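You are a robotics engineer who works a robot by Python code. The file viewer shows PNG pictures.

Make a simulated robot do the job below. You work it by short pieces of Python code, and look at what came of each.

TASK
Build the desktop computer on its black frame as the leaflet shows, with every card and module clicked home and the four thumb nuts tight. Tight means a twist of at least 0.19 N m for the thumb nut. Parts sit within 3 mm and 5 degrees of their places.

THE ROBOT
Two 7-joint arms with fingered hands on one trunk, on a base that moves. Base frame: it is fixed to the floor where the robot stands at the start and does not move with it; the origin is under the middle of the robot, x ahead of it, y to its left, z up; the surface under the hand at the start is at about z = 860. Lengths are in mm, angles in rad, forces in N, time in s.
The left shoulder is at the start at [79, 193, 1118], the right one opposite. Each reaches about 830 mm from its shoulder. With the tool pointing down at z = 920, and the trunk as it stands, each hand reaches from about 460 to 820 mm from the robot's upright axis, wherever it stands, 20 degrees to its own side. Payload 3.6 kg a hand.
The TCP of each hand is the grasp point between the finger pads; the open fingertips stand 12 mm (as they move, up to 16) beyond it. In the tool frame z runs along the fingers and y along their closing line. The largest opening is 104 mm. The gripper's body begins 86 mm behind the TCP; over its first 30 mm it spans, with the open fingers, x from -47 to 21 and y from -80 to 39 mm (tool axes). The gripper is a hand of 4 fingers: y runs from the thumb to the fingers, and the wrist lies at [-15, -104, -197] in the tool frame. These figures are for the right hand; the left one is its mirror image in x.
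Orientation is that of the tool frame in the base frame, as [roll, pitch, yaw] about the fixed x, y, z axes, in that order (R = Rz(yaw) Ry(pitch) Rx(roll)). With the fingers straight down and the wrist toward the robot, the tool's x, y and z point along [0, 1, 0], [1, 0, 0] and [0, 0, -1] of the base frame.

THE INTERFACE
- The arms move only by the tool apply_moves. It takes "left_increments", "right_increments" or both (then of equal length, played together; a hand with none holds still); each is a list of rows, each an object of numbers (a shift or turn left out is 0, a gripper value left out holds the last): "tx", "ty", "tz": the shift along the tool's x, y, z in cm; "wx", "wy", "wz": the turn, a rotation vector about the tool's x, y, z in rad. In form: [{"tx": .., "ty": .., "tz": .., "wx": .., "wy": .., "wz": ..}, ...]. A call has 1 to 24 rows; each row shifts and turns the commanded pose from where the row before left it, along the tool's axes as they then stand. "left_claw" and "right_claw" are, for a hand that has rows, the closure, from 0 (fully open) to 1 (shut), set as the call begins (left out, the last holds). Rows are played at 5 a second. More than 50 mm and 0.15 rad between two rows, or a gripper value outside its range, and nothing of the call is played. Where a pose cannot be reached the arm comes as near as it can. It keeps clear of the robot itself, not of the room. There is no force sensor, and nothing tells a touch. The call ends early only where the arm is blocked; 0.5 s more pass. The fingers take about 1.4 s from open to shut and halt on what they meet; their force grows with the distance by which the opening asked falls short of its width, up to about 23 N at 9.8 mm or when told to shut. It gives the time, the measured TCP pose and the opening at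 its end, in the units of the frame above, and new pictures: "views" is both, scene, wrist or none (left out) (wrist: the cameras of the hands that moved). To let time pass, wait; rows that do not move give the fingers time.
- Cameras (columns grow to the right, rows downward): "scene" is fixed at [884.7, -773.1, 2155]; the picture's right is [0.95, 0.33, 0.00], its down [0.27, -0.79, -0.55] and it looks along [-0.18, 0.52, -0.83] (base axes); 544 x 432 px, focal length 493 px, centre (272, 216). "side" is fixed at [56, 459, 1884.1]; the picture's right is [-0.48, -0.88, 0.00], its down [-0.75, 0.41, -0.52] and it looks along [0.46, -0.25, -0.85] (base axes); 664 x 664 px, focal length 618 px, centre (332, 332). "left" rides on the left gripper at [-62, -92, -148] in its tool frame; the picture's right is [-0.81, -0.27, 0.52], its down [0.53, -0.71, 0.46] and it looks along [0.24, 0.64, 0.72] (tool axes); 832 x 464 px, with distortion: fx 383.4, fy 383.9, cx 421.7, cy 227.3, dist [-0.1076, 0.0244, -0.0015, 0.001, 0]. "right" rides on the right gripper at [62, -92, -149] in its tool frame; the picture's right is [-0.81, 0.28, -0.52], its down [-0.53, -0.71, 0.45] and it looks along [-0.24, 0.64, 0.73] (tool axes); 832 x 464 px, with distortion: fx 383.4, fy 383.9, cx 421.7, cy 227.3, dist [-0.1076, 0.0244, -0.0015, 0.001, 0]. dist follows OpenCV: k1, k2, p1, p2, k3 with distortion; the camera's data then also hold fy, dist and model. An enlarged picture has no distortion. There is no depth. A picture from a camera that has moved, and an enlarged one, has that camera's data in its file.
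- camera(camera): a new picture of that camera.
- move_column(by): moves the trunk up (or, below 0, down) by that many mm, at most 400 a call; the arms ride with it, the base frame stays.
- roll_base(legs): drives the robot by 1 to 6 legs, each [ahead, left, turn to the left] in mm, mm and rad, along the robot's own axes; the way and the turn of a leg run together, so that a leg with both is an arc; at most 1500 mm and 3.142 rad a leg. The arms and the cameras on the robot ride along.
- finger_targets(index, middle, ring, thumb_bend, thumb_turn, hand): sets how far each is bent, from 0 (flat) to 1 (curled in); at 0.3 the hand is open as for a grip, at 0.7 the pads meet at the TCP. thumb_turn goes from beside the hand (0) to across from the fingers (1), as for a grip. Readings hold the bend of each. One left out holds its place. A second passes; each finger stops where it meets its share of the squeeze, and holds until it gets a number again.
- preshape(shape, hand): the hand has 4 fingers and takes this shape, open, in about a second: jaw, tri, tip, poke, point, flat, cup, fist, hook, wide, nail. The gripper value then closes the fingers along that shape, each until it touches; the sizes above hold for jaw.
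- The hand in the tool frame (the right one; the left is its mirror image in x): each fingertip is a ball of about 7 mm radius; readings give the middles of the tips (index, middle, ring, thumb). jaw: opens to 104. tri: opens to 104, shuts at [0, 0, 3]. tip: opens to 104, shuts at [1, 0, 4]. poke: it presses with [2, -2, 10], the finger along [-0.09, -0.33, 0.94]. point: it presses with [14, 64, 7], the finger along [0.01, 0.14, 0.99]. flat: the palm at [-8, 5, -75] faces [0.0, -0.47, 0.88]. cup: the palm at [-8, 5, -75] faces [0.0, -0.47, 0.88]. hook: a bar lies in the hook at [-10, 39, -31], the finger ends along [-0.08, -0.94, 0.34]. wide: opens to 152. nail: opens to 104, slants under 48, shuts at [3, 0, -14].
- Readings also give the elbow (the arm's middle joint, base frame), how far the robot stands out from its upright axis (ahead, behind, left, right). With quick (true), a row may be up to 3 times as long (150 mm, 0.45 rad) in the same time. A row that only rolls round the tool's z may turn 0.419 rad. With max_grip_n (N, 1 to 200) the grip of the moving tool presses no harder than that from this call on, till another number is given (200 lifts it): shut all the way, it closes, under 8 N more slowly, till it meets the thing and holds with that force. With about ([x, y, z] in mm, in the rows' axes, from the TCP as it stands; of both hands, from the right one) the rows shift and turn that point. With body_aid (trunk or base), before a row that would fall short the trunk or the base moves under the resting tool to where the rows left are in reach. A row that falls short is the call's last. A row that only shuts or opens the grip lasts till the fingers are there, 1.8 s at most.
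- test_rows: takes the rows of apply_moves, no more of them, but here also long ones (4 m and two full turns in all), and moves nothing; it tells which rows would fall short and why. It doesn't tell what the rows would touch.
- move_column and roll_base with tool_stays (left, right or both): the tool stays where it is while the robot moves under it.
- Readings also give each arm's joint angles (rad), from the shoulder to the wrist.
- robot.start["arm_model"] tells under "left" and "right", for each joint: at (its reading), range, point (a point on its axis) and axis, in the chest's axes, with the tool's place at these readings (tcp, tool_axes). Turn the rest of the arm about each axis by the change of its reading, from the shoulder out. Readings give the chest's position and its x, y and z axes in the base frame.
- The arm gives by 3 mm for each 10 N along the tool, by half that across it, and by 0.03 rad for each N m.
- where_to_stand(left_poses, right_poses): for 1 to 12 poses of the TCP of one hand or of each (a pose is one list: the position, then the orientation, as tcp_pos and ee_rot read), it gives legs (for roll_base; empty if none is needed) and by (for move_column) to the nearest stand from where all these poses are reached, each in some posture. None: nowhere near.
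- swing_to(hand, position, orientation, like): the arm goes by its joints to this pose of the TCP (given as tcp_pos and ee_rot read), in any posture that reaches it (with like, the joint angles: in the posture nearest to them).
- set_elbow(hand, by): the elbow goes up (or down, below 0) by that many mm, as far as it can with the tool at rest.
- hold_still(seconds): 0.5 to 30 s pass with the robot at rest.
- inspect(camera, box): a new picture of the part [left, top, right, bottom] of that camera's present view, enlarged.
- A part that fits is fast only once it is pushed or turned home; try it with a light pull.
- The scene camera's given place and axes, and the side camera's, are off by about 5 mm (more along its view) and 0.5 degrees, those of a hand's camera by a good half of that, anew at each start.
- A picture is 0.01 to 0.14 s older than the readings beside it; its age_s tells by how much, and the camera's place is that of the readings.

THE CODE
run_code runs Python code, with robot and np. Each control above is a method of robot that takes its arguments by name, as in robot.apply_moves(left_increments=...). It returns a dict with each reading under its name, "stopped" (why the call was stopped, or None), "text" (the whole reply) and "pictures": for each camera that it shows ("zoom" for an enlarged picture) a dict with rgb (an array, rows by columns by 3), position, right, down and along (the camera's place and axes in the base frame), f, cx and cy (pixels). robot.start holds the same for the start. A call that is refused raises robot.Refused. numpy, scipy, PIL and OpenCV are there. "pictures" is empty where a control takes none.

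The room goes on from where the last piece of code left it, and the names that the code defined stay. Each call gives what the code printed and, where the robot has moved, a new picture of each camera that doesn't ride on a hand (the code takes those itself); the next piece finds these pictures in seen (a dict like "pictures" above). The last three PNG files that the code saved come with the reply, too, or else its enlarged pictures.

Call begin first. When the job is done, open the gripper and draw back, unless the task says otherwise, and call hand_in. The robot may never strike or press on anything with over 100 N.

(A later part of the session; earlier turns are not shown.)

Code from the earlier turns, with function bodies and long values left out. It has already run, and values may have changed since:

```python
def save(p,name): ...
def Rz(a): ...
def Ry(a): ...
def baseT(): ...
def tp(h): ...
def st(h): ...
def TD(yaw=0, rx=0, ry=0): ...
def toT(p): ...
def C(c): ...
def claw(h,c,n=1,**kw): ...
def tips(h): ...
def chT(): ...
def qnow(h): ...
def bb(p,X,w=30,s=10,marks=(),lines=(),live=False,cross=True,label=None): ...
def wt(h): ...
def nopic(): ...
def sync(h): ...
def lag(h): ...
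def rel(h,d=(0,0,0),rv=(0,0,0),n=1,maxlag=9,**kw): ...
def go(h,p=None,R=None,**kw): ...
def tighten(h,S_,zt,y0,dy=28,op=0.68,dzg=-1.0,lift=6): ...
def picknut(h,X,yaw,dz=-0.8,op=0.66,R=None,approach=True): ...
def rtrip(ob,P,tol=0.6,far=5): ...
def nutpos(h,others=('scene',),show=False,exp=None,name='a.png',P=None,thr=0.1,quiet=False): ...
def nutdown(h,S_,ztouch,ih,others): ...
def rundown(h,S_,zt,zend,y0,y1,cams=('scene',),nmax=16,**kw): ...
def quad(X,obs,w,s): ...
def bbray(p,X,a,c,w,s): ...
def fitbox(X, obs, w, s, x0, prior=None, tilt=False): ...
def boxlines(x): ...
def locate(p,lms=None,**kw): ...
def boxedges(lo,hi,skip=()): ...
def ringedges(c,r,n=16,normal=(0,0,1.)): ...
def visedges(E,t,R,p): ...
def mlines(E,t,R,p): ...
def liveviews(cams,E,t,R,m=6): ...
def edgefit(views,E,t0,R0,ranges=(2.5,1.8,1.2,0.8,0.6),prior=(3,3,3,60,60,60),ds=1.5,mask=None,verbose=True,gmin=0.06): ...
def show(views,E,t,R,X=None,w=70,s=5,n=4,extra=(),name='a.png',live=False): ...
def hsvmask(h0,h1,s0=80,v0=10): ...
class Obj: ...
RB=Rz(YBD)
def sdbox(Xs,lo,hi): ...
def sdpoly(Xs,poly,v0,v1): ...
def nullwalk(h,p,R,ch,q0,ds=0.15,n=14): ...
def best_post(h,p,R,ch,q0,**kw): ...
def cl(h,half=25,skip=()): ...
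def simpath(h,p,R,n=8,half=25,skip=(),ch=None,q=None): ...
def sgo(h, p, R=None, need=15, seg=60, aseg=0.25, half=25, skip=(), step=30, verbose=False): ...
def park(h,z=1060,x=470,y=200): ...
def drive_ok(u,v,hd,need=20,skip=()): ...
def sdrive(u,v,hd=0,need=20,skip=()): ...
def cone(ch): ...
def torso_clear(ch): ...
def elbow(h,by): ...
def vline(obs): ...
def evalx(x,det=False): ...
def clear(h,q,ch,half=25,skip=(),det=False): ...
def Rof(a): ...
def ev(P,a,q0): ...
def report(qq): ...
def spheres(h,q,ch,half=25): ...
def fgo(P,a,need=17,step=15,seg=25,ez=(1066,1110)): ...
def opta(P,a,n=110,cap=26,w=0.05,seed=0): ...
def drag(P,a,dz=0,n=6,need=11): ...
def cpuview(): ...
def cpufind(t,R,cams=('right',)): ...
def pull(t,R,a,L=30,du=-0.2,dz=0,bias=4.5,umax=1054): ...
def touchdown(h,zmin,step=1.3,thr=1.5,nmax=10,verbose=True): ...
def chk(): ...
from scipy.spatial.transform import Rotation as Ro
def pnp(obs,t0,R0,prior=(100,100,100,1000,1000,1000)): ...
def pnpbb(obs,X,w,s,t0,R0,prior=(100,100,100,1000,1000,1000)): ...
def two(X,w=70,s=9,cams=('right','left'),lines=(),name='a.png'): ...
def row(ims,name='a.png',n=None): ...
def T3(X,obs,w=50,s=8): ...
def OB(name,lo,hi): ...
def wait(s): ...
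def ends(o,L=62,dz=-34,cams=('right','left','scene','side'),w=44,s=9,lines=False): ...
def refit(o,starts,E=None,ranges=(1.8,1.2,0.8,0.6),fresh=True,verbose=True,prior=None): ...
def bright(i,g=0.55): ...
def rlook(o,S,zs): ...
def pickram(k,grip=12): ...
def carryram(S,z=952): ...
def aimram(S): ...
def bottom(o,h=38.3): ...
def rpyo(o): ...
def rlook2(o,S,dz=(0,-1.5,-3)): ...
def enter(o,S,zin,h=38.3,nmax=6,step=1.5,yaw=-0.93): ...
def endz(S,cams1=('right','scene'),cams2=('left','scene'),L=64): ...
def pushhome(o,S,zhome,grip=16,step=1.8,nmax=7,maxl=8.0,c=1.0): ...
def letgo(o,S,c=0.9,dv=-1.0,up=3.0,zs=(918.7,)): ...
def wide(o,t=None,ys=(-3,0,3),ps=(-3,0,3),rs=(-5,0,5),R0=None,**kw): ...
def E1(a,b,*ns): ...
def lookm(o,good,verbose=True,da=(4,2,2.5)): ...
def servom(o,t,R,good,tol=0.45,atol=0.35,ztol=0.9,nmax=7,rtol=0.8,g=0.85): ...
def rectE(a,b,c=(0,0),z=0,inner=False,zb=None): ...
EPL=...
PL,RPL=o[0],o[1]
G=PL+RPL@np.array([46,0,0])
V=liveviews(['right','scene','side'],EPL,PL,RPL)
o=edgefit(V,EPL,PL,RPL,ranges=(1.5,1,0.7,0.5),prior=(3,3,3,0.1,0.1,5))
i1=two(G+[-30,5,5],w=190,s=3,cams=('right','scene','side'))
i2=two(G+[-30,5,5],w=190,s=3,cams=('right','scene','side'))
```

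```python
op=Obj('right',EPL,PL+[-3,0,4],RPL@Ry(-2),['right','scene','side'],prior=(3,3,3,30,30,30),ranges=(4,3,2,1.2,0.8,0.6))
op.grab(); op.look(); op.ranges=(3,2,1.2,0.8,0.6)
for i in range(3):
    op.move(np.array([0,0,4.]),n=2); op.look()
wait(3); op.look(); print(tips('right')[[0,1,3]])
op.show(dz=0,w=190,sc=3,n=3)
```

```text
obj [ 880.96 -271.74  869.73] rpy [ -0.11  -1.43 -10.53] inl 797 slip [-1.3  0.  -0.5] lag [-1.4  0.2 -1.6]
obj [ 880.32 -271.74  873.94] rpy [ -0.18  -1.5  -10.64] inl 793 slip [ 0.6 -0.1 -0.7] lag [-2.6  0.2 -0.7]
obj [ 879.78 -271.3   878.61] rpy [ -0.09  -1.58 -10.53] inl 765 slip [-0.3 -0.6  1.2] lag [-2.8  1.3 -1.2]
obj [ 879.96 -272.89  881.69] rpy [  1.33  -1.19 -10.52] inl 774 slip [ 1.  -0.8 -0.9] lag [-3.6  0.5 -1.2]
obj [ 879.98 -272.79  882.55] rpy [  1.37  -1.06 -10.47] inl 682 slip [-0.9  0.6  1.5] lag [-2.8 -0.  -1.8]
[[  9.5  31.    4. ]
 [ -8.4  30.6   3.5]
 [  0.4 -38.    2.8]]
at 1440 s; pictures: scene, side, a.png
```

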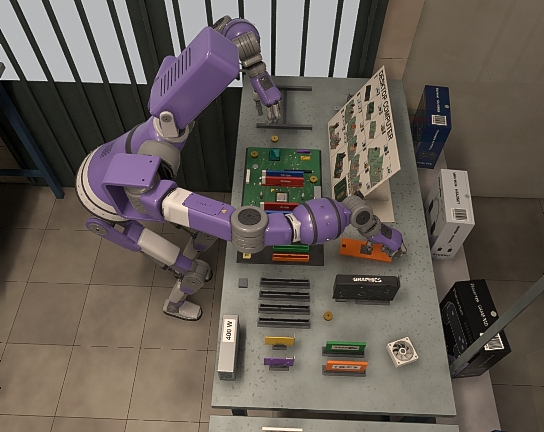

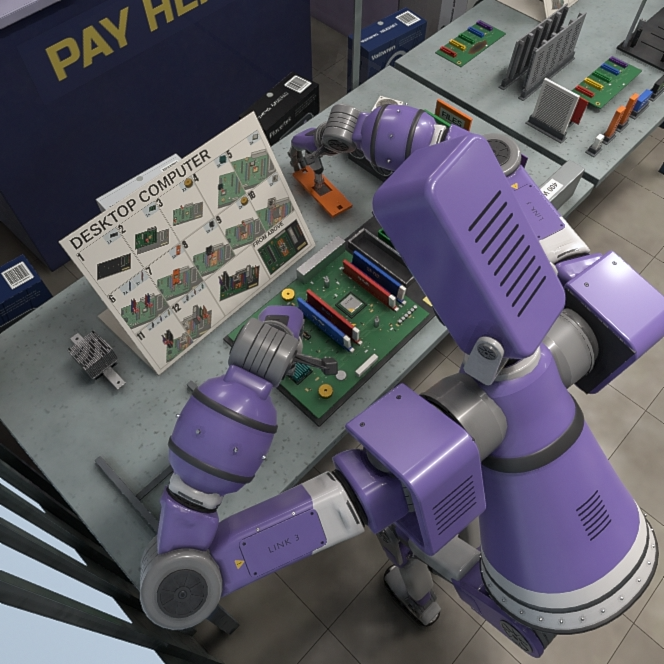

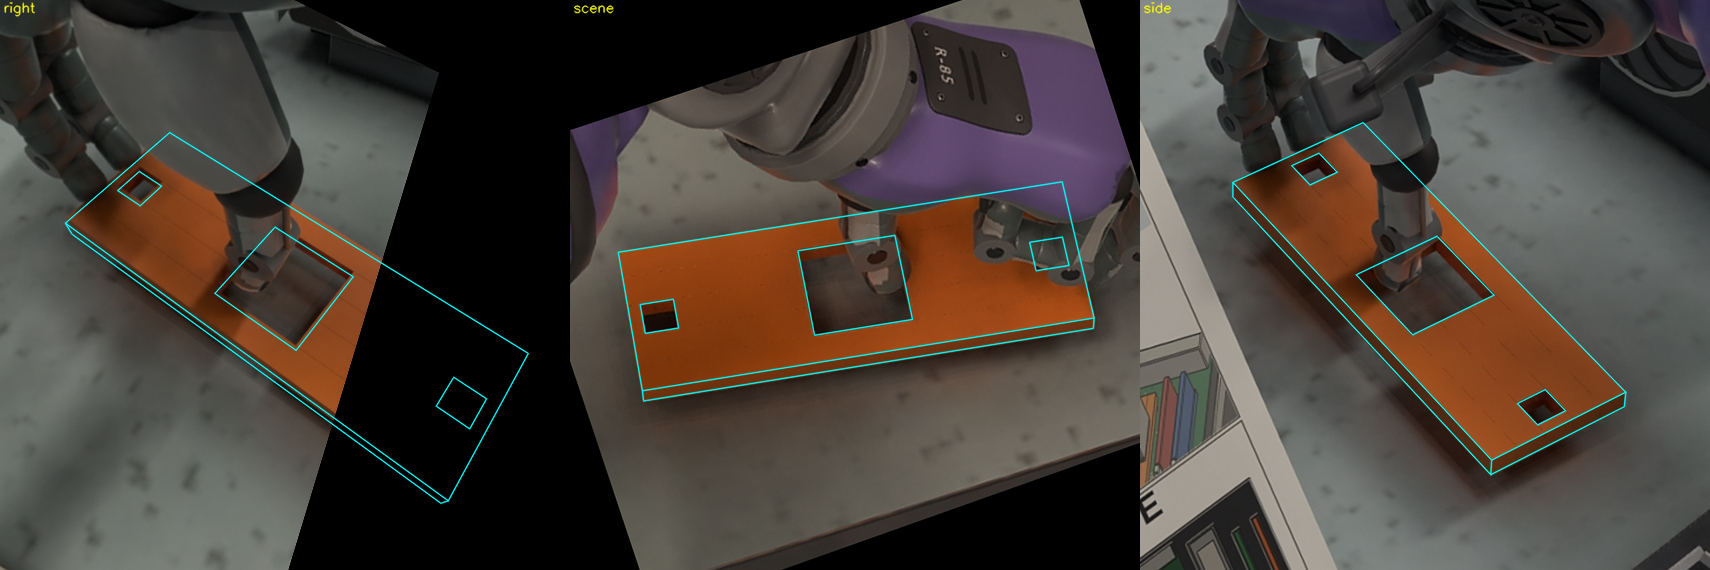

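```python
def sep(h='right'):
    t=tips(h); return round(float((t[0,1]+t[1,1])/2-t[3,1]),1)
rel('right',(0,0,30),n=4); rel('right',(0,0,40),n=4); print(sep())
p,R=tp('right'); sgo('right',np.array([860,-275,960.]),R,step=15); print(sep())
sdrive(135,-10,-9); print(sep()); st('right')
Rt=Rz(9.6)@R
sgo('right',np.array([700,-230,960.]),Rt,step=15); print(sep())
sgo('right',np.array([675,-91.2,960.]),Rt,step=15); print(sep()); st('right')
save(C('left'),'b.png'); save(C('right'),'a.png')
```

```text
68.8
68.8
base (array([132.302, -10.918]), np.float64(-9.11915417547224)) None
26.0
right uvz [ 790.8 -268.9  959.9] rpy [  0.3  -0.5 -11.2] w 12.0 q [ 2.44  0.57 -1.83  1.35  1.32 -1.08  0.92] elb [ 428. -399. 1161.]
6.2
6.2
right uvz [672.4 -92.7 959.2] rpy [-0.  -1.2 -0.9] w 0.0 q [ 2.52  0.45 -1.77  1.9   1.22 -1.27  1.4 ] elb [ 439. -365. 1184.]
at 1453 s; pictures: scene, side, b.png, a.png
```

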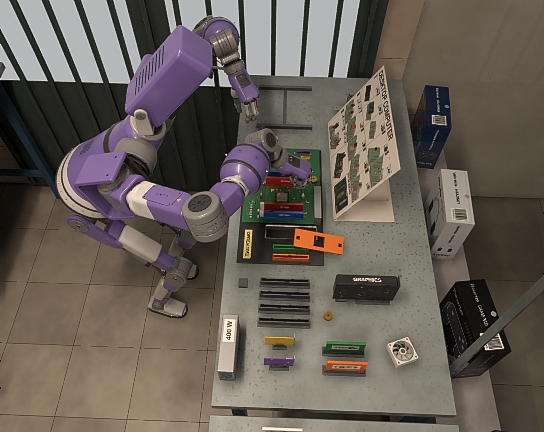

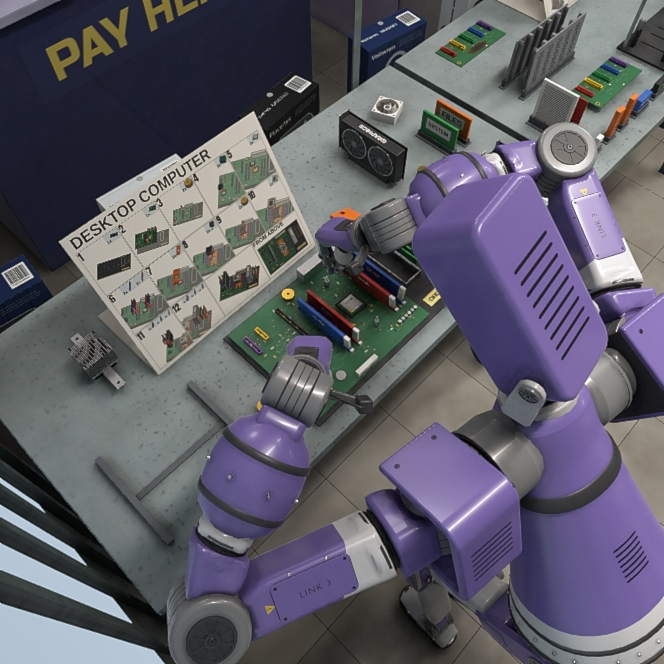

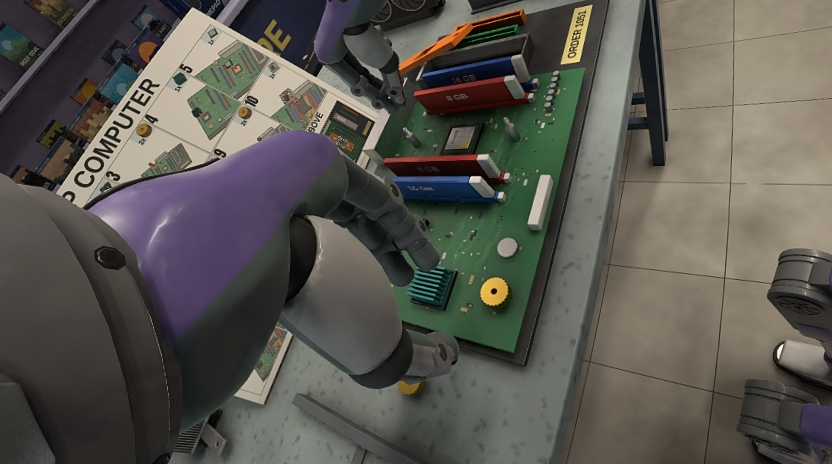

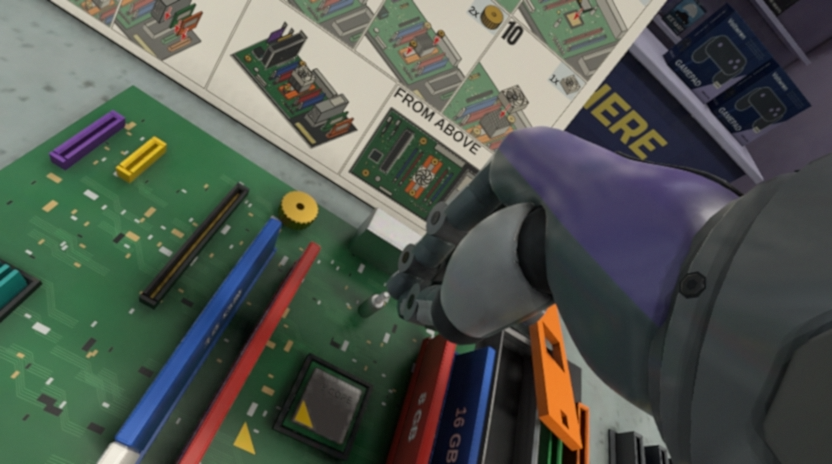

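```python
claw('right',0.5)
sgo('right',np.array([700,-200,1010.]),TD(-50))
pr=locate(C('right')); pl=locate(C('left')); psc=C('scene'); pside=C('side')
Xp=np.array([740,-265,878.])
row([bb(p,Xp,200,4,live=True,label=p['cam']) for p in (pr,pl,psc,pside)],n=2)
```

```text
at 1459 s; pictures: scene, side, a.png
```

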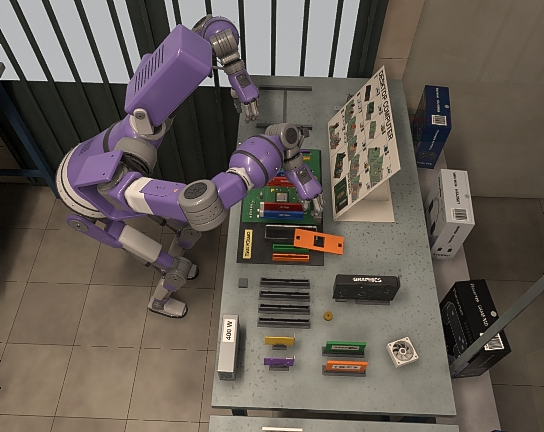

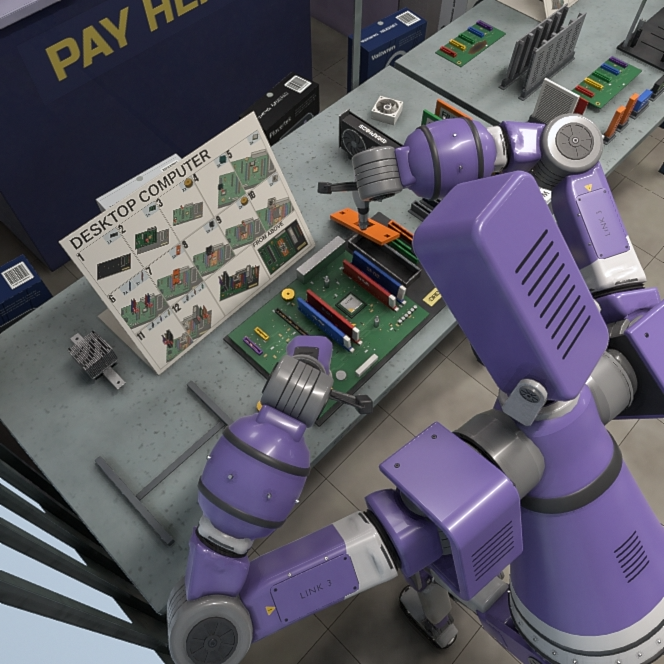

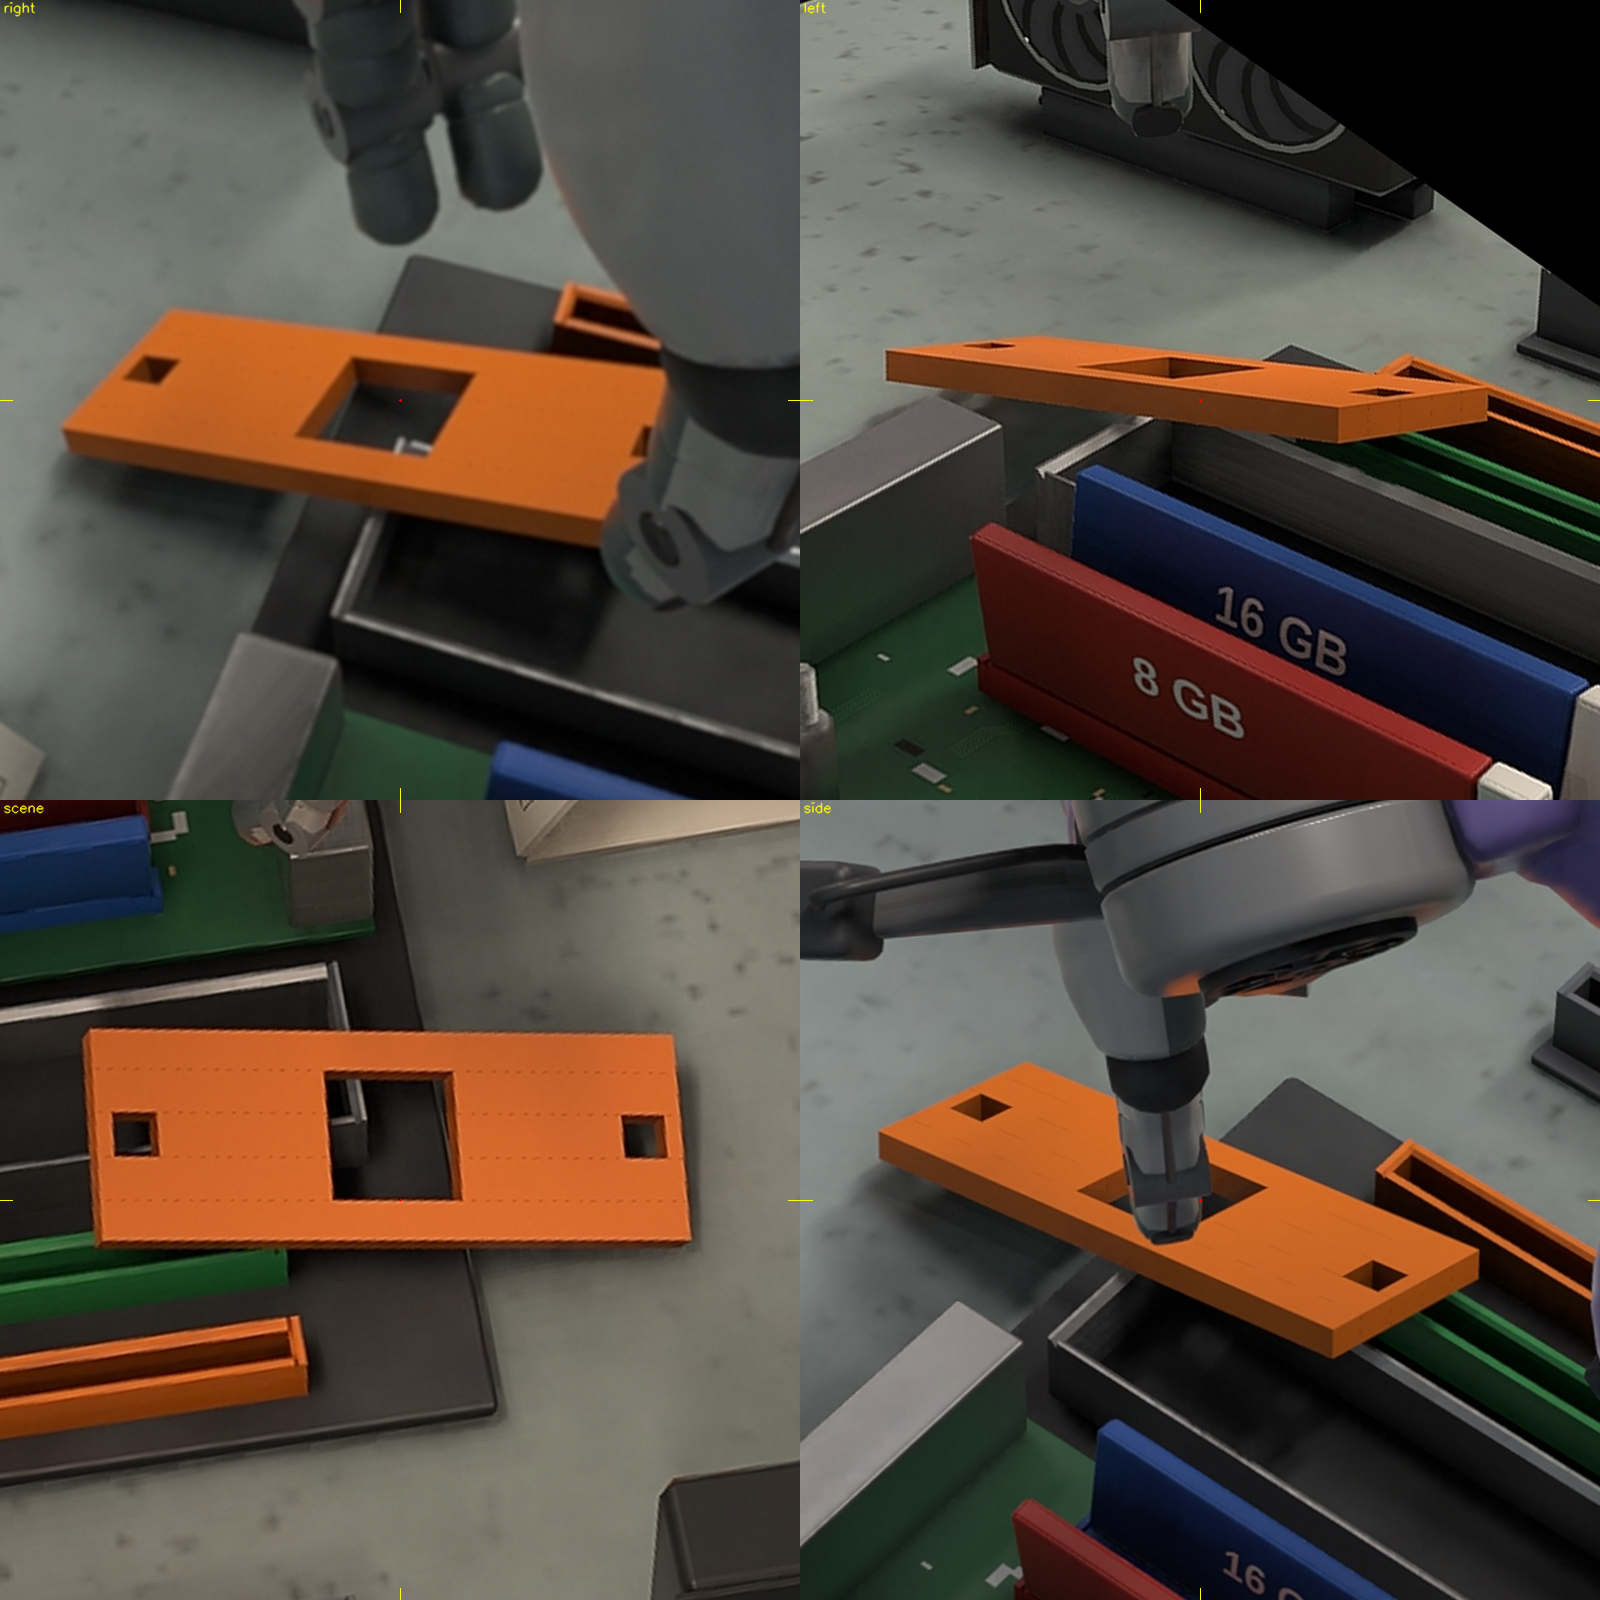

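```python
a_,b_=75.8,26.9
obs=[(psc,(-a_,b_,0),(90,229)),(psc,(a_,b_,0),(672,236)),(psc,(a_,-b_,0),(691,441)),(psc,(-a_,-b_,0),(102,441)),
(pside,(a_,b_,0),(79,332)),(pside,(a_,-b_,0),(227,262)),(pside,(-a_,-b_,0),(678,451)),(pside,(-a_,b_,0),(534,531)),
(pl,(a_,b_,0),(86,351)),(pl,(-a_,b_,0),(538,408)),(pl,(-a_,-b_,0),(687,387)),(pr,(a_,b_,0),(63,429)),(pr,(a_,-b_,0),(173,309))]
t,R,res=pnpbb(obs,Xp,200,4,Xp,np.eye(3)); print(t,Ro.from_matrix(R).as_euler('xyz',degrees=True),res)
V=liveviews(['right','scene','side','left'],EPL,t,R)
o=edgefit(V,EPL,t,R,ranges=(1.5,1,0.7,0.5),prior=(3,3,3,30,30,30)); PL,RPL=o[0],o[1]
for k,c in (('NL',(-a_,b_)),('NR',(-a_,-b_)),('FL',(a_,b_)),('FR',(a_,-b_)),('wNL',(-16.5,16.5)),('wNR',(-16.5,-16.5)),('wFL',(16.5,16.5)),('wFR',(16.5,-16.5))): print(k,np.round(PL+RPL@np.array([*c,-7]),1))
print('bay corner FL',T3(Xp,[(pr,(334,614)),(pl,(237,471)),(pside,(249,544)),(psc,(338,163))],200,4))
print('IO corner', T3(Xp,[(pr,(337,659)),(pl,(202,426)),(pside,(223,543))],200,4), T3(Xp,[(pr,(241,634)),(pl,(150,398)),(pside,(157,502))],200,4))
print('orange bay FR', T3(Xp,[(pr,(568,283)),(pl,(610,355)),(pside,(610,340)),(psc,(305,562))],200,4))
nopic()
```

```text
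[ 740.083 -254.276  891.349] [16.031 14.027 -1.972] [0.152 0.04  0.266 0.236 0.109 0.166 0.194 0.368 0.303 0.203 0.295 0.504 0.482]
fit [ 740.11 -254.26  891.56] rpy [16.28 13.98 -1.86] [358, 547, 391, 416] inl 1499
NL [ 667.7 -224.1  910.7]
NR [ 662.4 -275.6  896. ]
FL [ 814.7 -228.9  874. ]
FR [ 809.4 -280.4  859.4]
wNL [ 724.2 -235.9  893.5]
wNR [ 720.9 -267.5  884.5]
wFL [ 756.2 -237.   885.5]
wFR [ 752.9 -268.6  876.6]
bay corner FL (array([ 735.093, -199.9  ,  888.505]), [0.61, 0.23, 0.89, 0.76])
IO corner (array([ 727.132, -181.586,  911.301]), [0.37, 0.23, 0.23]) (array([ 746.544, -182.153,  911.056]), [0.81, 1.96, 1.2])
orange bay FR (array([ 708.061, -309.581,  883.436]), [0.07, 0.41, 0.1, 0.34])
at 1459 s; pictures: none, as the robot has not moved
```

```python
Rg=RPL@Ry(-4)@TD(0); Gp=PL+RPL@np.array([46.5,0,0]); nrm=RPL[:,2]
print(Gp, best_post('right',Gp,Rg,chT(),qnow('right')))
claw('right',0.35,n=3,max_grip_n=9); print(tips('right'))
sgo('right',Gp+70*nrm,Rg); st('right'); print(cl('right'))
sgo('right',Gp+25*nrm,Rg,need=5); go('right',Gp+17*nrm,Rg,step=8,fix=1)
print((wt('right')-PL)@RPL)
row(two(Gp+[-10,0,8],w=130,s=3.2,cams=('right','scene','side','left')))
```

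```text
[ 785.204 -255.719  880.328] (-7.2631400746781765, array([ 2.131,  0.589, -1.539,  1.146,  1.547, -1.047,  0.562]))
[[  9.1  40.8   3.8]
 [ -9.4  40.8   3.8]
 [-24.6  -6.7 -54.8]
 [  0.1 -41.5   3.1]]
right uvz [ 799.3 -275.1  944.4] rpy [16.2 10.  -2.9] w 67.5 q [ 2.26  0.54 -1.57  0.98  1.68 -1.14  0.44] elb [ 441. -391. 1117.]
(43, 'board', 28)
Traceback (most recent call last):
  File "code196", line 5, in <module>
    sgo('right',Gp+25*nrm,Rg,need=5); go('right',Gp+17*nrm,Rg,step=8,fix=1)
    ~~~^^^^^^^^^^^^^^^^^^^^^^^^^^^^^
  File "code89", line 17, in sgo
    if w[0]<min(need,c0-1): raise RuntimeError('next piece too tight %s'%(w,))
                            ^^^^^^^^^^^^^^^^^^^^^^^^^^^^^^^^^^^^^^^^^^^^^^^^^^
RuntimeError: next piece too tight (2.882208757607204, 'board', 28, np.float64(2.604325327932952e-13), np.float64(0.7681347920964501))
at 1464 s; pictures: scene, side
```

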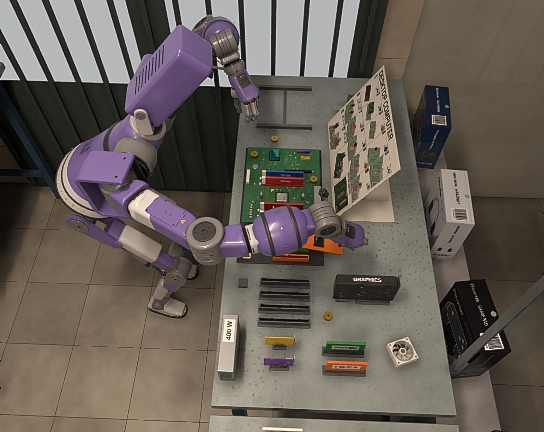

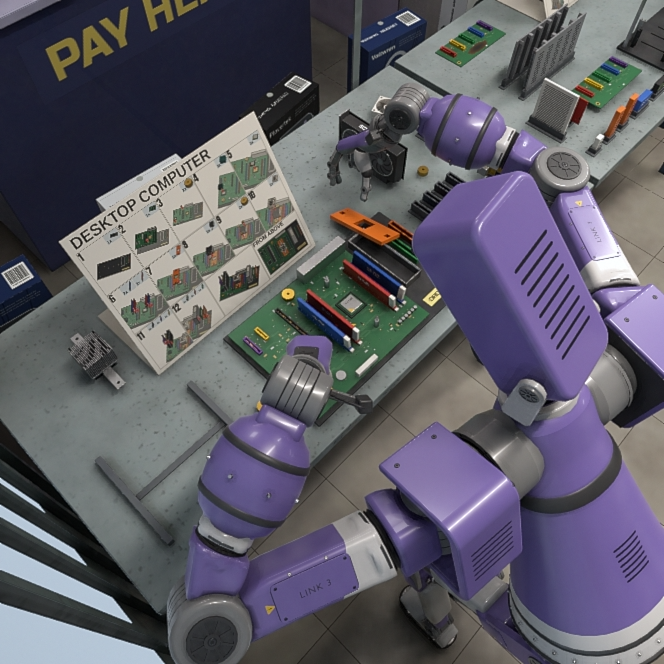

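```python
sgo('right',Gp+25*nrm,Rg,need=5,skip=('board',)); go('right',Gp+17*nrm,Rg,step=8,fix=1)
print((wt('right')-PL)@RPL)
row(two(Gp+[-10,0,8],w=130,s=3.2,cams=('right','scene','side','left')))
```

```text
[[ 87.519  10.256  17.062]
 [ 87.562  -8.251  17.004]
 [ 35.981 -23.704  72.016]
 [  5.409   1.088  11.86 ]]
at 1466 s; pictures: scene, side, a.png
```

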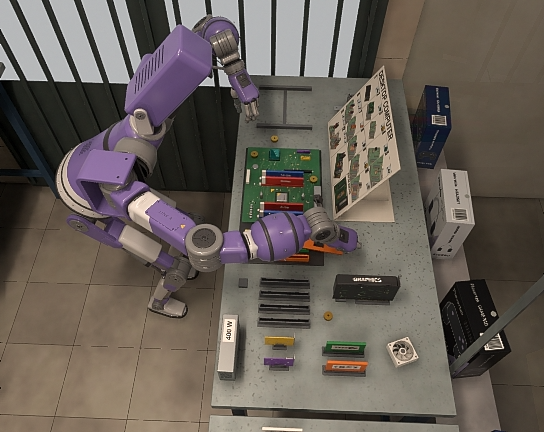

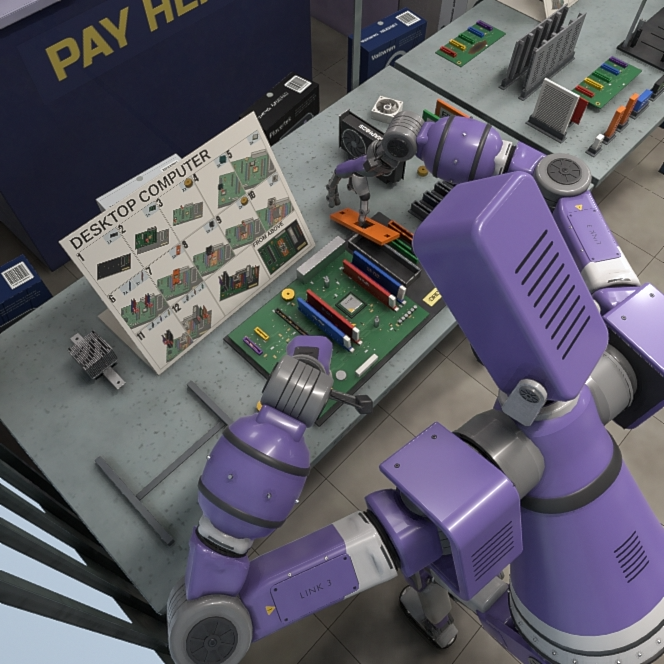

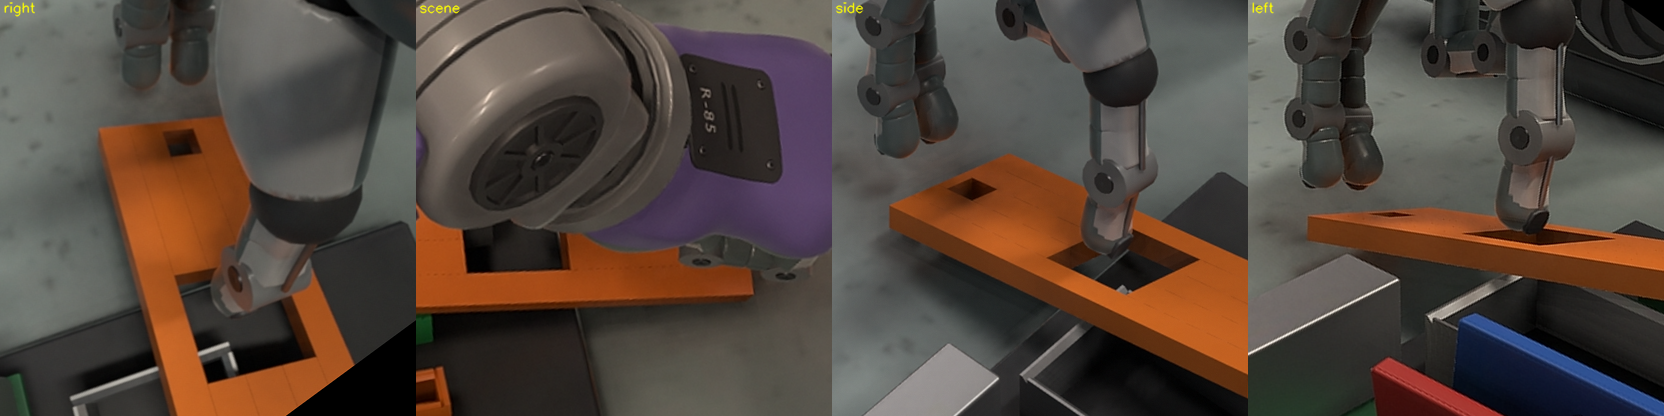

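```python
sync('right')
for d in (8,4,2.5,2,1.5):
    rel('right',-d*nrm,n=2); l=lag('right'); w=(wt('right')-PL)@RPL; print(np.round(l,1),np.round(w[[0,1,3]].ravel(),1))
    if l[2]>2.0 or w[3,2]<-6.0: break
V=liveviews(['scene','side','left'],EPL,PL,RPL)
o=edgefit(V,EPL,PL,RPL,ranges=(1.5,1,0.7,0.5),prior=(3,3,3,30,30,30))
row(two(Gp+[-10,0,8],w=130,s=3.2,cams=('right','scene','side','left')))
```

```text
[0.3 1.  0.6] [87.6 11.4  9.4 87.7 -7.1  9.3  5.5  2.3  4.1]
[ 0.3  0.7 -0.7] [88.  10.7  4.2 88.  -7.8  4.1  5.8  1.7 -0.9]
[ 1.4  2.2 -0.3] [88.8 12.4  1.9 88.9 -6.1  1.9  6.7  3.3 -3.3]
[ 0.7  1.2 -0.1] [88.2 11.4  0.3 88.1 -7.1  0.2  6.   2.3 -5. ]
[1.1 0.6 1. ] [88.3 11.2  0.2 88.4 -7.3  0.1  6.2  2.1 -5.2]
fit [ 740.18 -254.39  891.5 ] rpy [16.21 13.98 -1.87] [252, 392, 403] inl 1008
at 1470 s; pictures: scene, side, a.png
```

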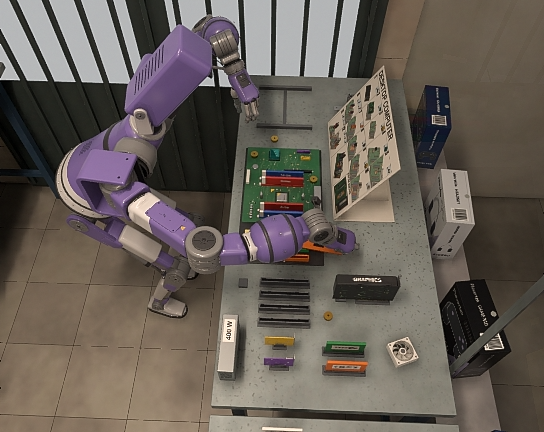

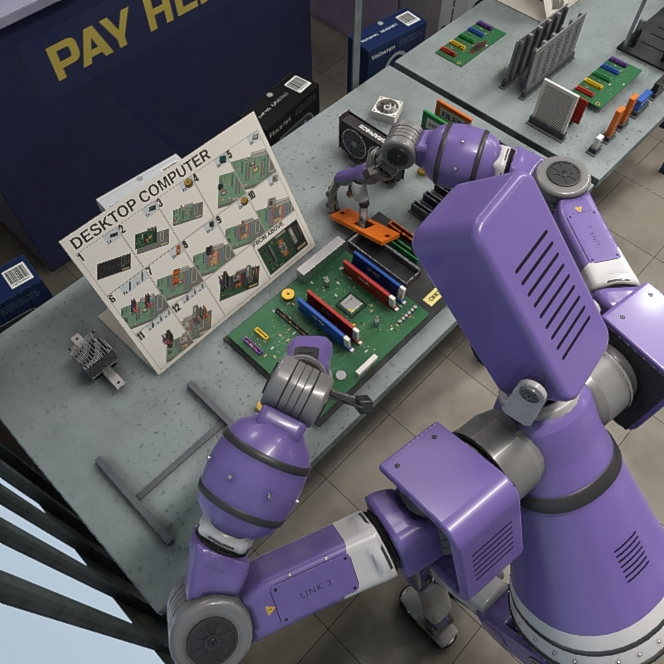

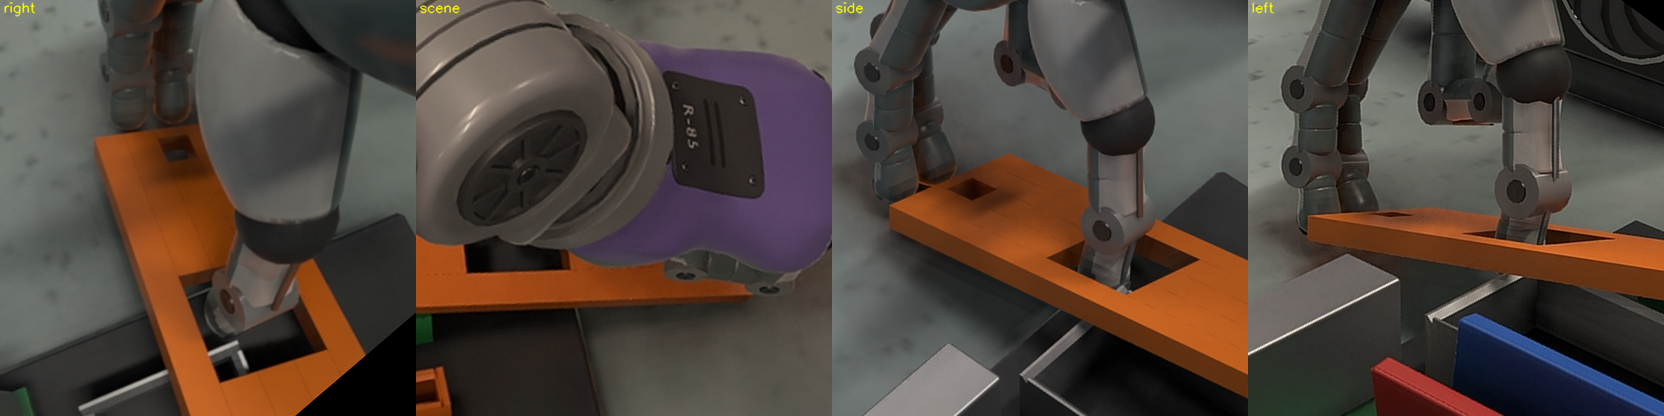

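```python
claw('right',0.40,n=3); rel('right',RPL@np.array([-1.2,-0.5,-1.3]),n=2); print(lag('right'),np.round(((wt('right')-PL)@RPL)[[0,1,3]].ravel(),1))
claw('right',1.0,n=5,max_grip_n=9); wait(1.0); print(lag('right'),np.round(((wt('right')-PL)@RPL)[[0,1,3]].ravel(),1),sep())
op.t,op.R=PL.copy(),RPL.copy(); op.cams=['scene','side','left']; op.grab(); op.look()
for i in range(2):
    op.move(np.array([0,0,5.]),n=2); op.look(); print(np.round(((wt('right')-op.t)@op.R)[[0,1,3]].ravel(),1))
row(two(Gp+[-10,0,16],w=130,s=3.2,cams=('right','scene','side','left')))
```

```text
[-0.739  0.284  2.934] [83.5 10.2  0.4 82.3 -7.9 -0.1  5.2  1.4 -5.2]
[0.143 0.733 2.534] [78.9 12.  -1.  79.5 -5.9 -0.7 10.2  1.3 -4.6] 69.1
obj [ 740.18 -255.92  891.09] rpy [16.19 13.66 -0.33] inl 1005 slip [ 0.1 -1.7 -0.5] lag [0.1 0.7 2.5]
obj [ 739.53 -256.15  894.  ] rpy [16.61 13.56 -0.28] inl 981 slip [-0.2 -0.1 -0.2] lag [0.8 0.6 0.4]
[80.2 11.8 -0.8 80.4 -6.2 -0.5 11.2  3.  -4.4]
obj [ 739.78 -256.21  899.7 ] rpy [16.71 13.5  -0.3 ] inl 988 slip [ 0.1  0.1 -0.2] lag [ 0.1 -0.5  0.1]
[79.6 10.4 -1.6 79.7 -7.5 -1.4 10.6  1.5 -5.3]
at 1476 s; pictures: scene, side, a.png
```

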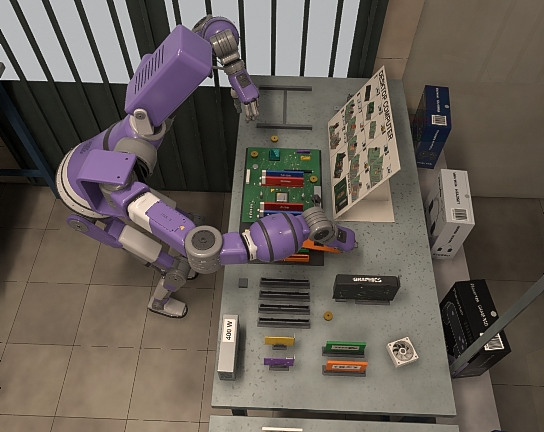

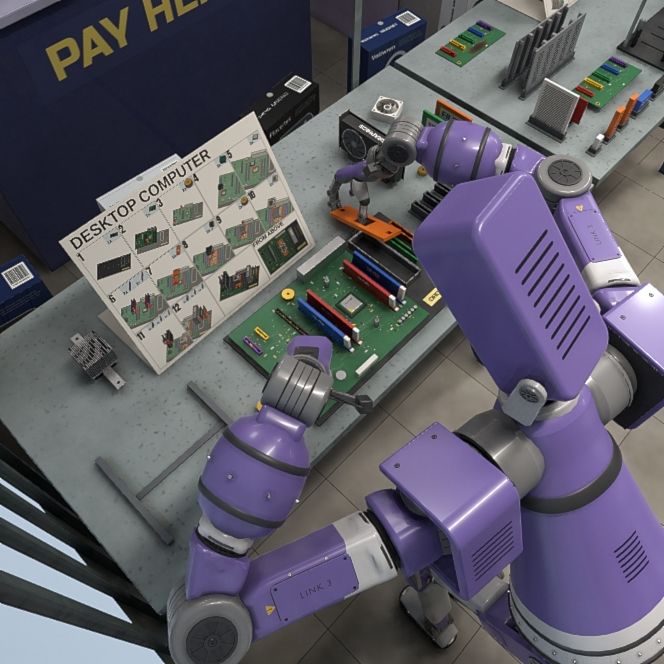

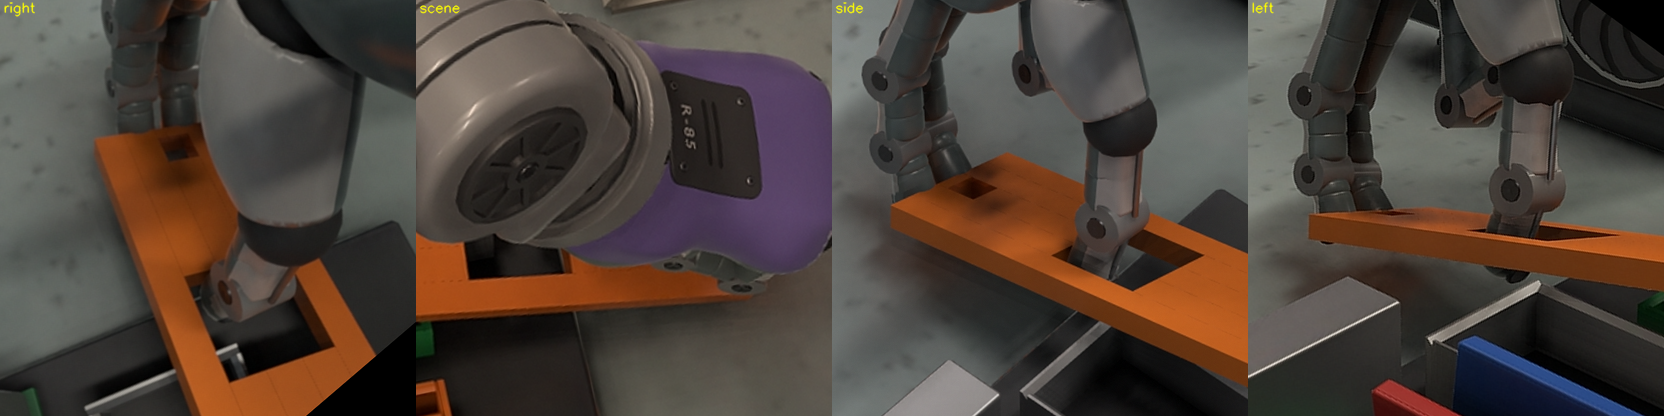

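```python
def grip_in(o): return np.round(((wt(o.h)-o.t)@o.R)[[0,1,3]].ravel(),1)
def ostep(o,t,R,frac=1.0,n=4,good=0):
    rv=Ro.from_matrix(R@o.R.T).as_rotvec()
    o.move(frac*(np.array(t,float)-o.t),rv=frac*rv,n=n); o.look()
    print('   grip',grip_in(o),sep(o.h))
def chkp(): 
    if sep()<64: raise RuntimeError('plate lost')
ostep(op,(735,-256,925),RB,0.5); chkp()
ostep(op,(725,-250,925),RB,1.0); chkp()
ostep(op,(690,-240,942),RB,1.0,n=5); chkp()
op.show(dz=0,w=190,sc=3,n=3)
```

```text
obj [ 736.88 -254.71  912.39] rpy [ 8.29  6.68 -0.98] inl 1026 slip [-0.  -0.1 -0.1] lag [-1.1  1.3 -0.2]
   grip [78.9 10.4 -2.3 78.9 -7.4 -2.   9.9  2.  -5.7] 69.1
obj [ 725.44 -251.1   923.46] rpy [-0.18 -0.34 -1.27] inl 1037 slip [ 0.3 -0.5  0.3] lag [ 0.2  1.2 -0.5]
   grip [79.9  9.3 -1.6 79.6 -6.1 -1.1 10.6  3.  -4.7] 69.3
obj [ 689.44 -240.29  943.2 ] rpy [ 0.01  0.17 -0.9 ] inl 965 slip [-0.6  0.5 -0.4] lag [-0.8  1.3 -0.7]
   grip [79.3  9.4 -3.  79.1 -6.  -2.5 10.   3.1 -6.1] 69.3
at 1480 s; pictures: scene, side, a.png
```

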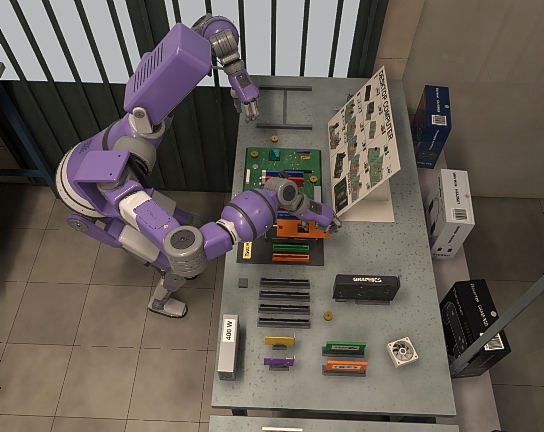

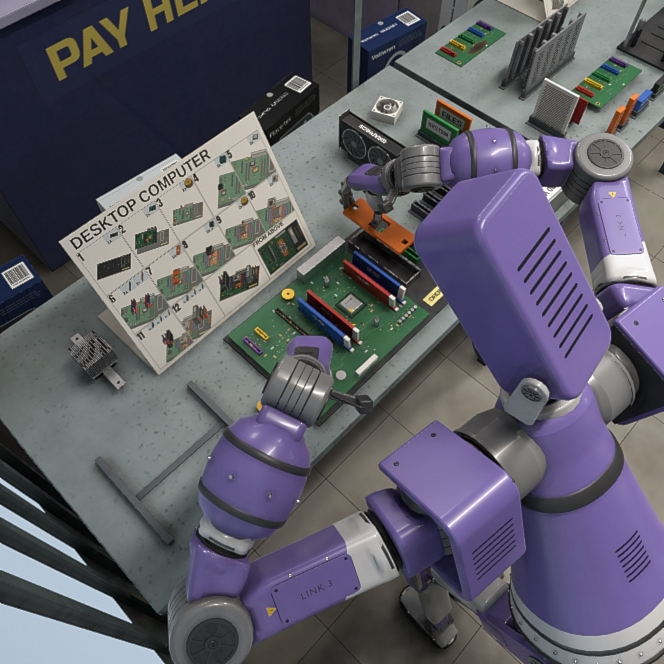

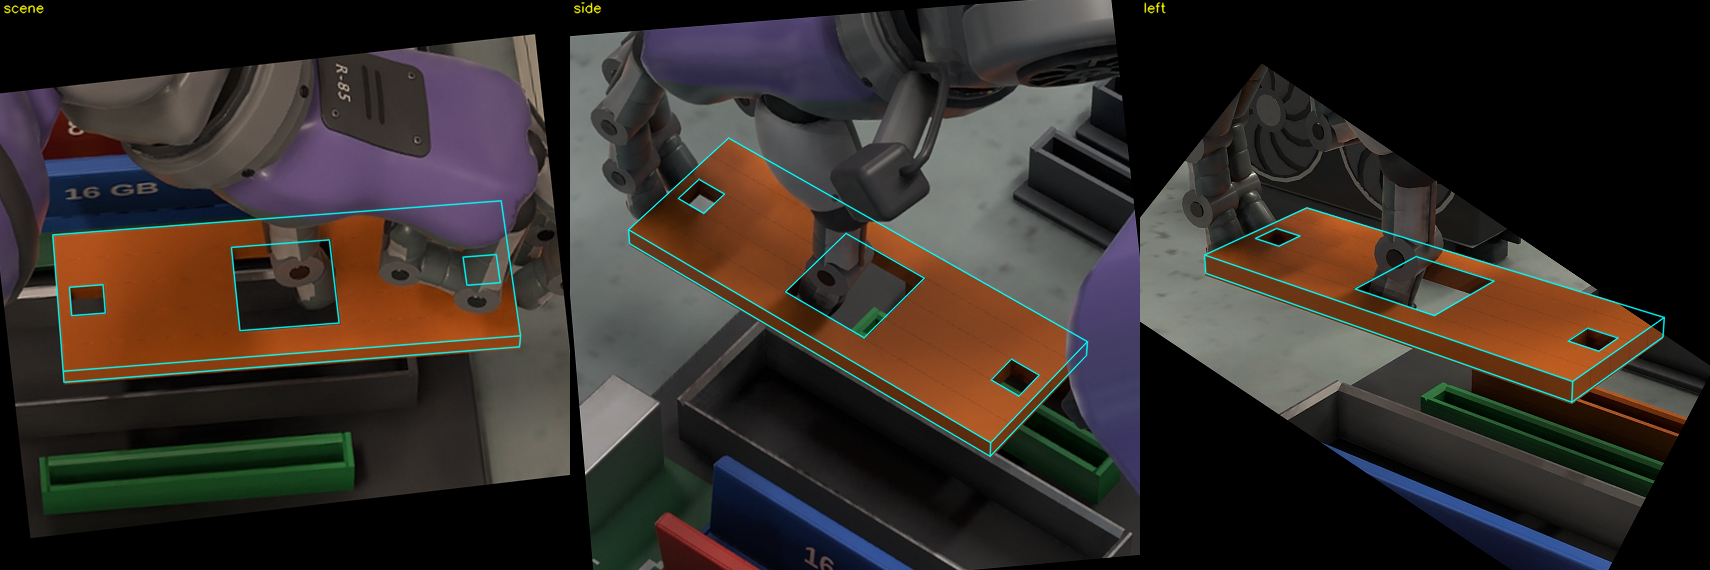

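```python
ostep(op,(655,-190,942),RB,n=5); chkp()
ostep(op,(632,-135,942),RB,n=5); chkp()
op.cams=['scene','side','left','right']
ostep(op,(627.7,-90.5,940),RB,n=5); chkp()
ostep(op,(627.7,-90.5,922),RB,n=4); chkp()
SN=np.array([561.73,-89.4,911.]); SF=np.array([693.7,-91.6,911.])
op.show(dz=0,w=190,sc=4,n=2,name='b.png')
ims=[]
for X in (SN,SF): ims+=[bright(i,0.8) for i in two(X+[0,0,5],w=40,s=10,cams=('right','left','scene','side'))]
row(ims,n=4)
```

```text
obj [ 656.2  -189.5   941.99] rpy [-0.03  0.2  -0.81] inl 994 slip [-0.2  0.4  0.4] lag [ 1.6  0.  -0.7]
   grip [80.5  7.5 -2.9 80.2 -7.9 -2.3 11.1  1.3 -5.9] 69.3
obj [ 631.29 -136.45  941.45] rpy [-0.25 -0.45 -0.76] inl 941 slip [ 0.2 -0.4 -0.2] lag [-0.8 -0.4 -0.3]
   grip [78.9  8.3 -2.2 78.6 -7.1 -1.8  9.5  2.1 -5.3] 69.3
obj [626.93 -89.01 939.39] rpy [ 0.29  0.11 -1.29] inl 1147 slip [-0.2  0.2  0.3] lag [-0.4  1.3 -1.3]
   grip [80.   8.9 -2.3 79.7 -6.5 -1.8 10.7  2.7 -5.2] 69.3
obj [627.65 -90.17 923.17] rpy [ 0.12  0.35 -0.85] inl 930 slip [-0.2  0.5  0.7] lag [-0.6  1.5 -0.9]
   grip [80.1  8.7 -2.5 79.8 -6.7 -2.2 10.8  2.5 -5.9] 69.3
at 1486 s; pictures: scene, side, b.png, a.png
```

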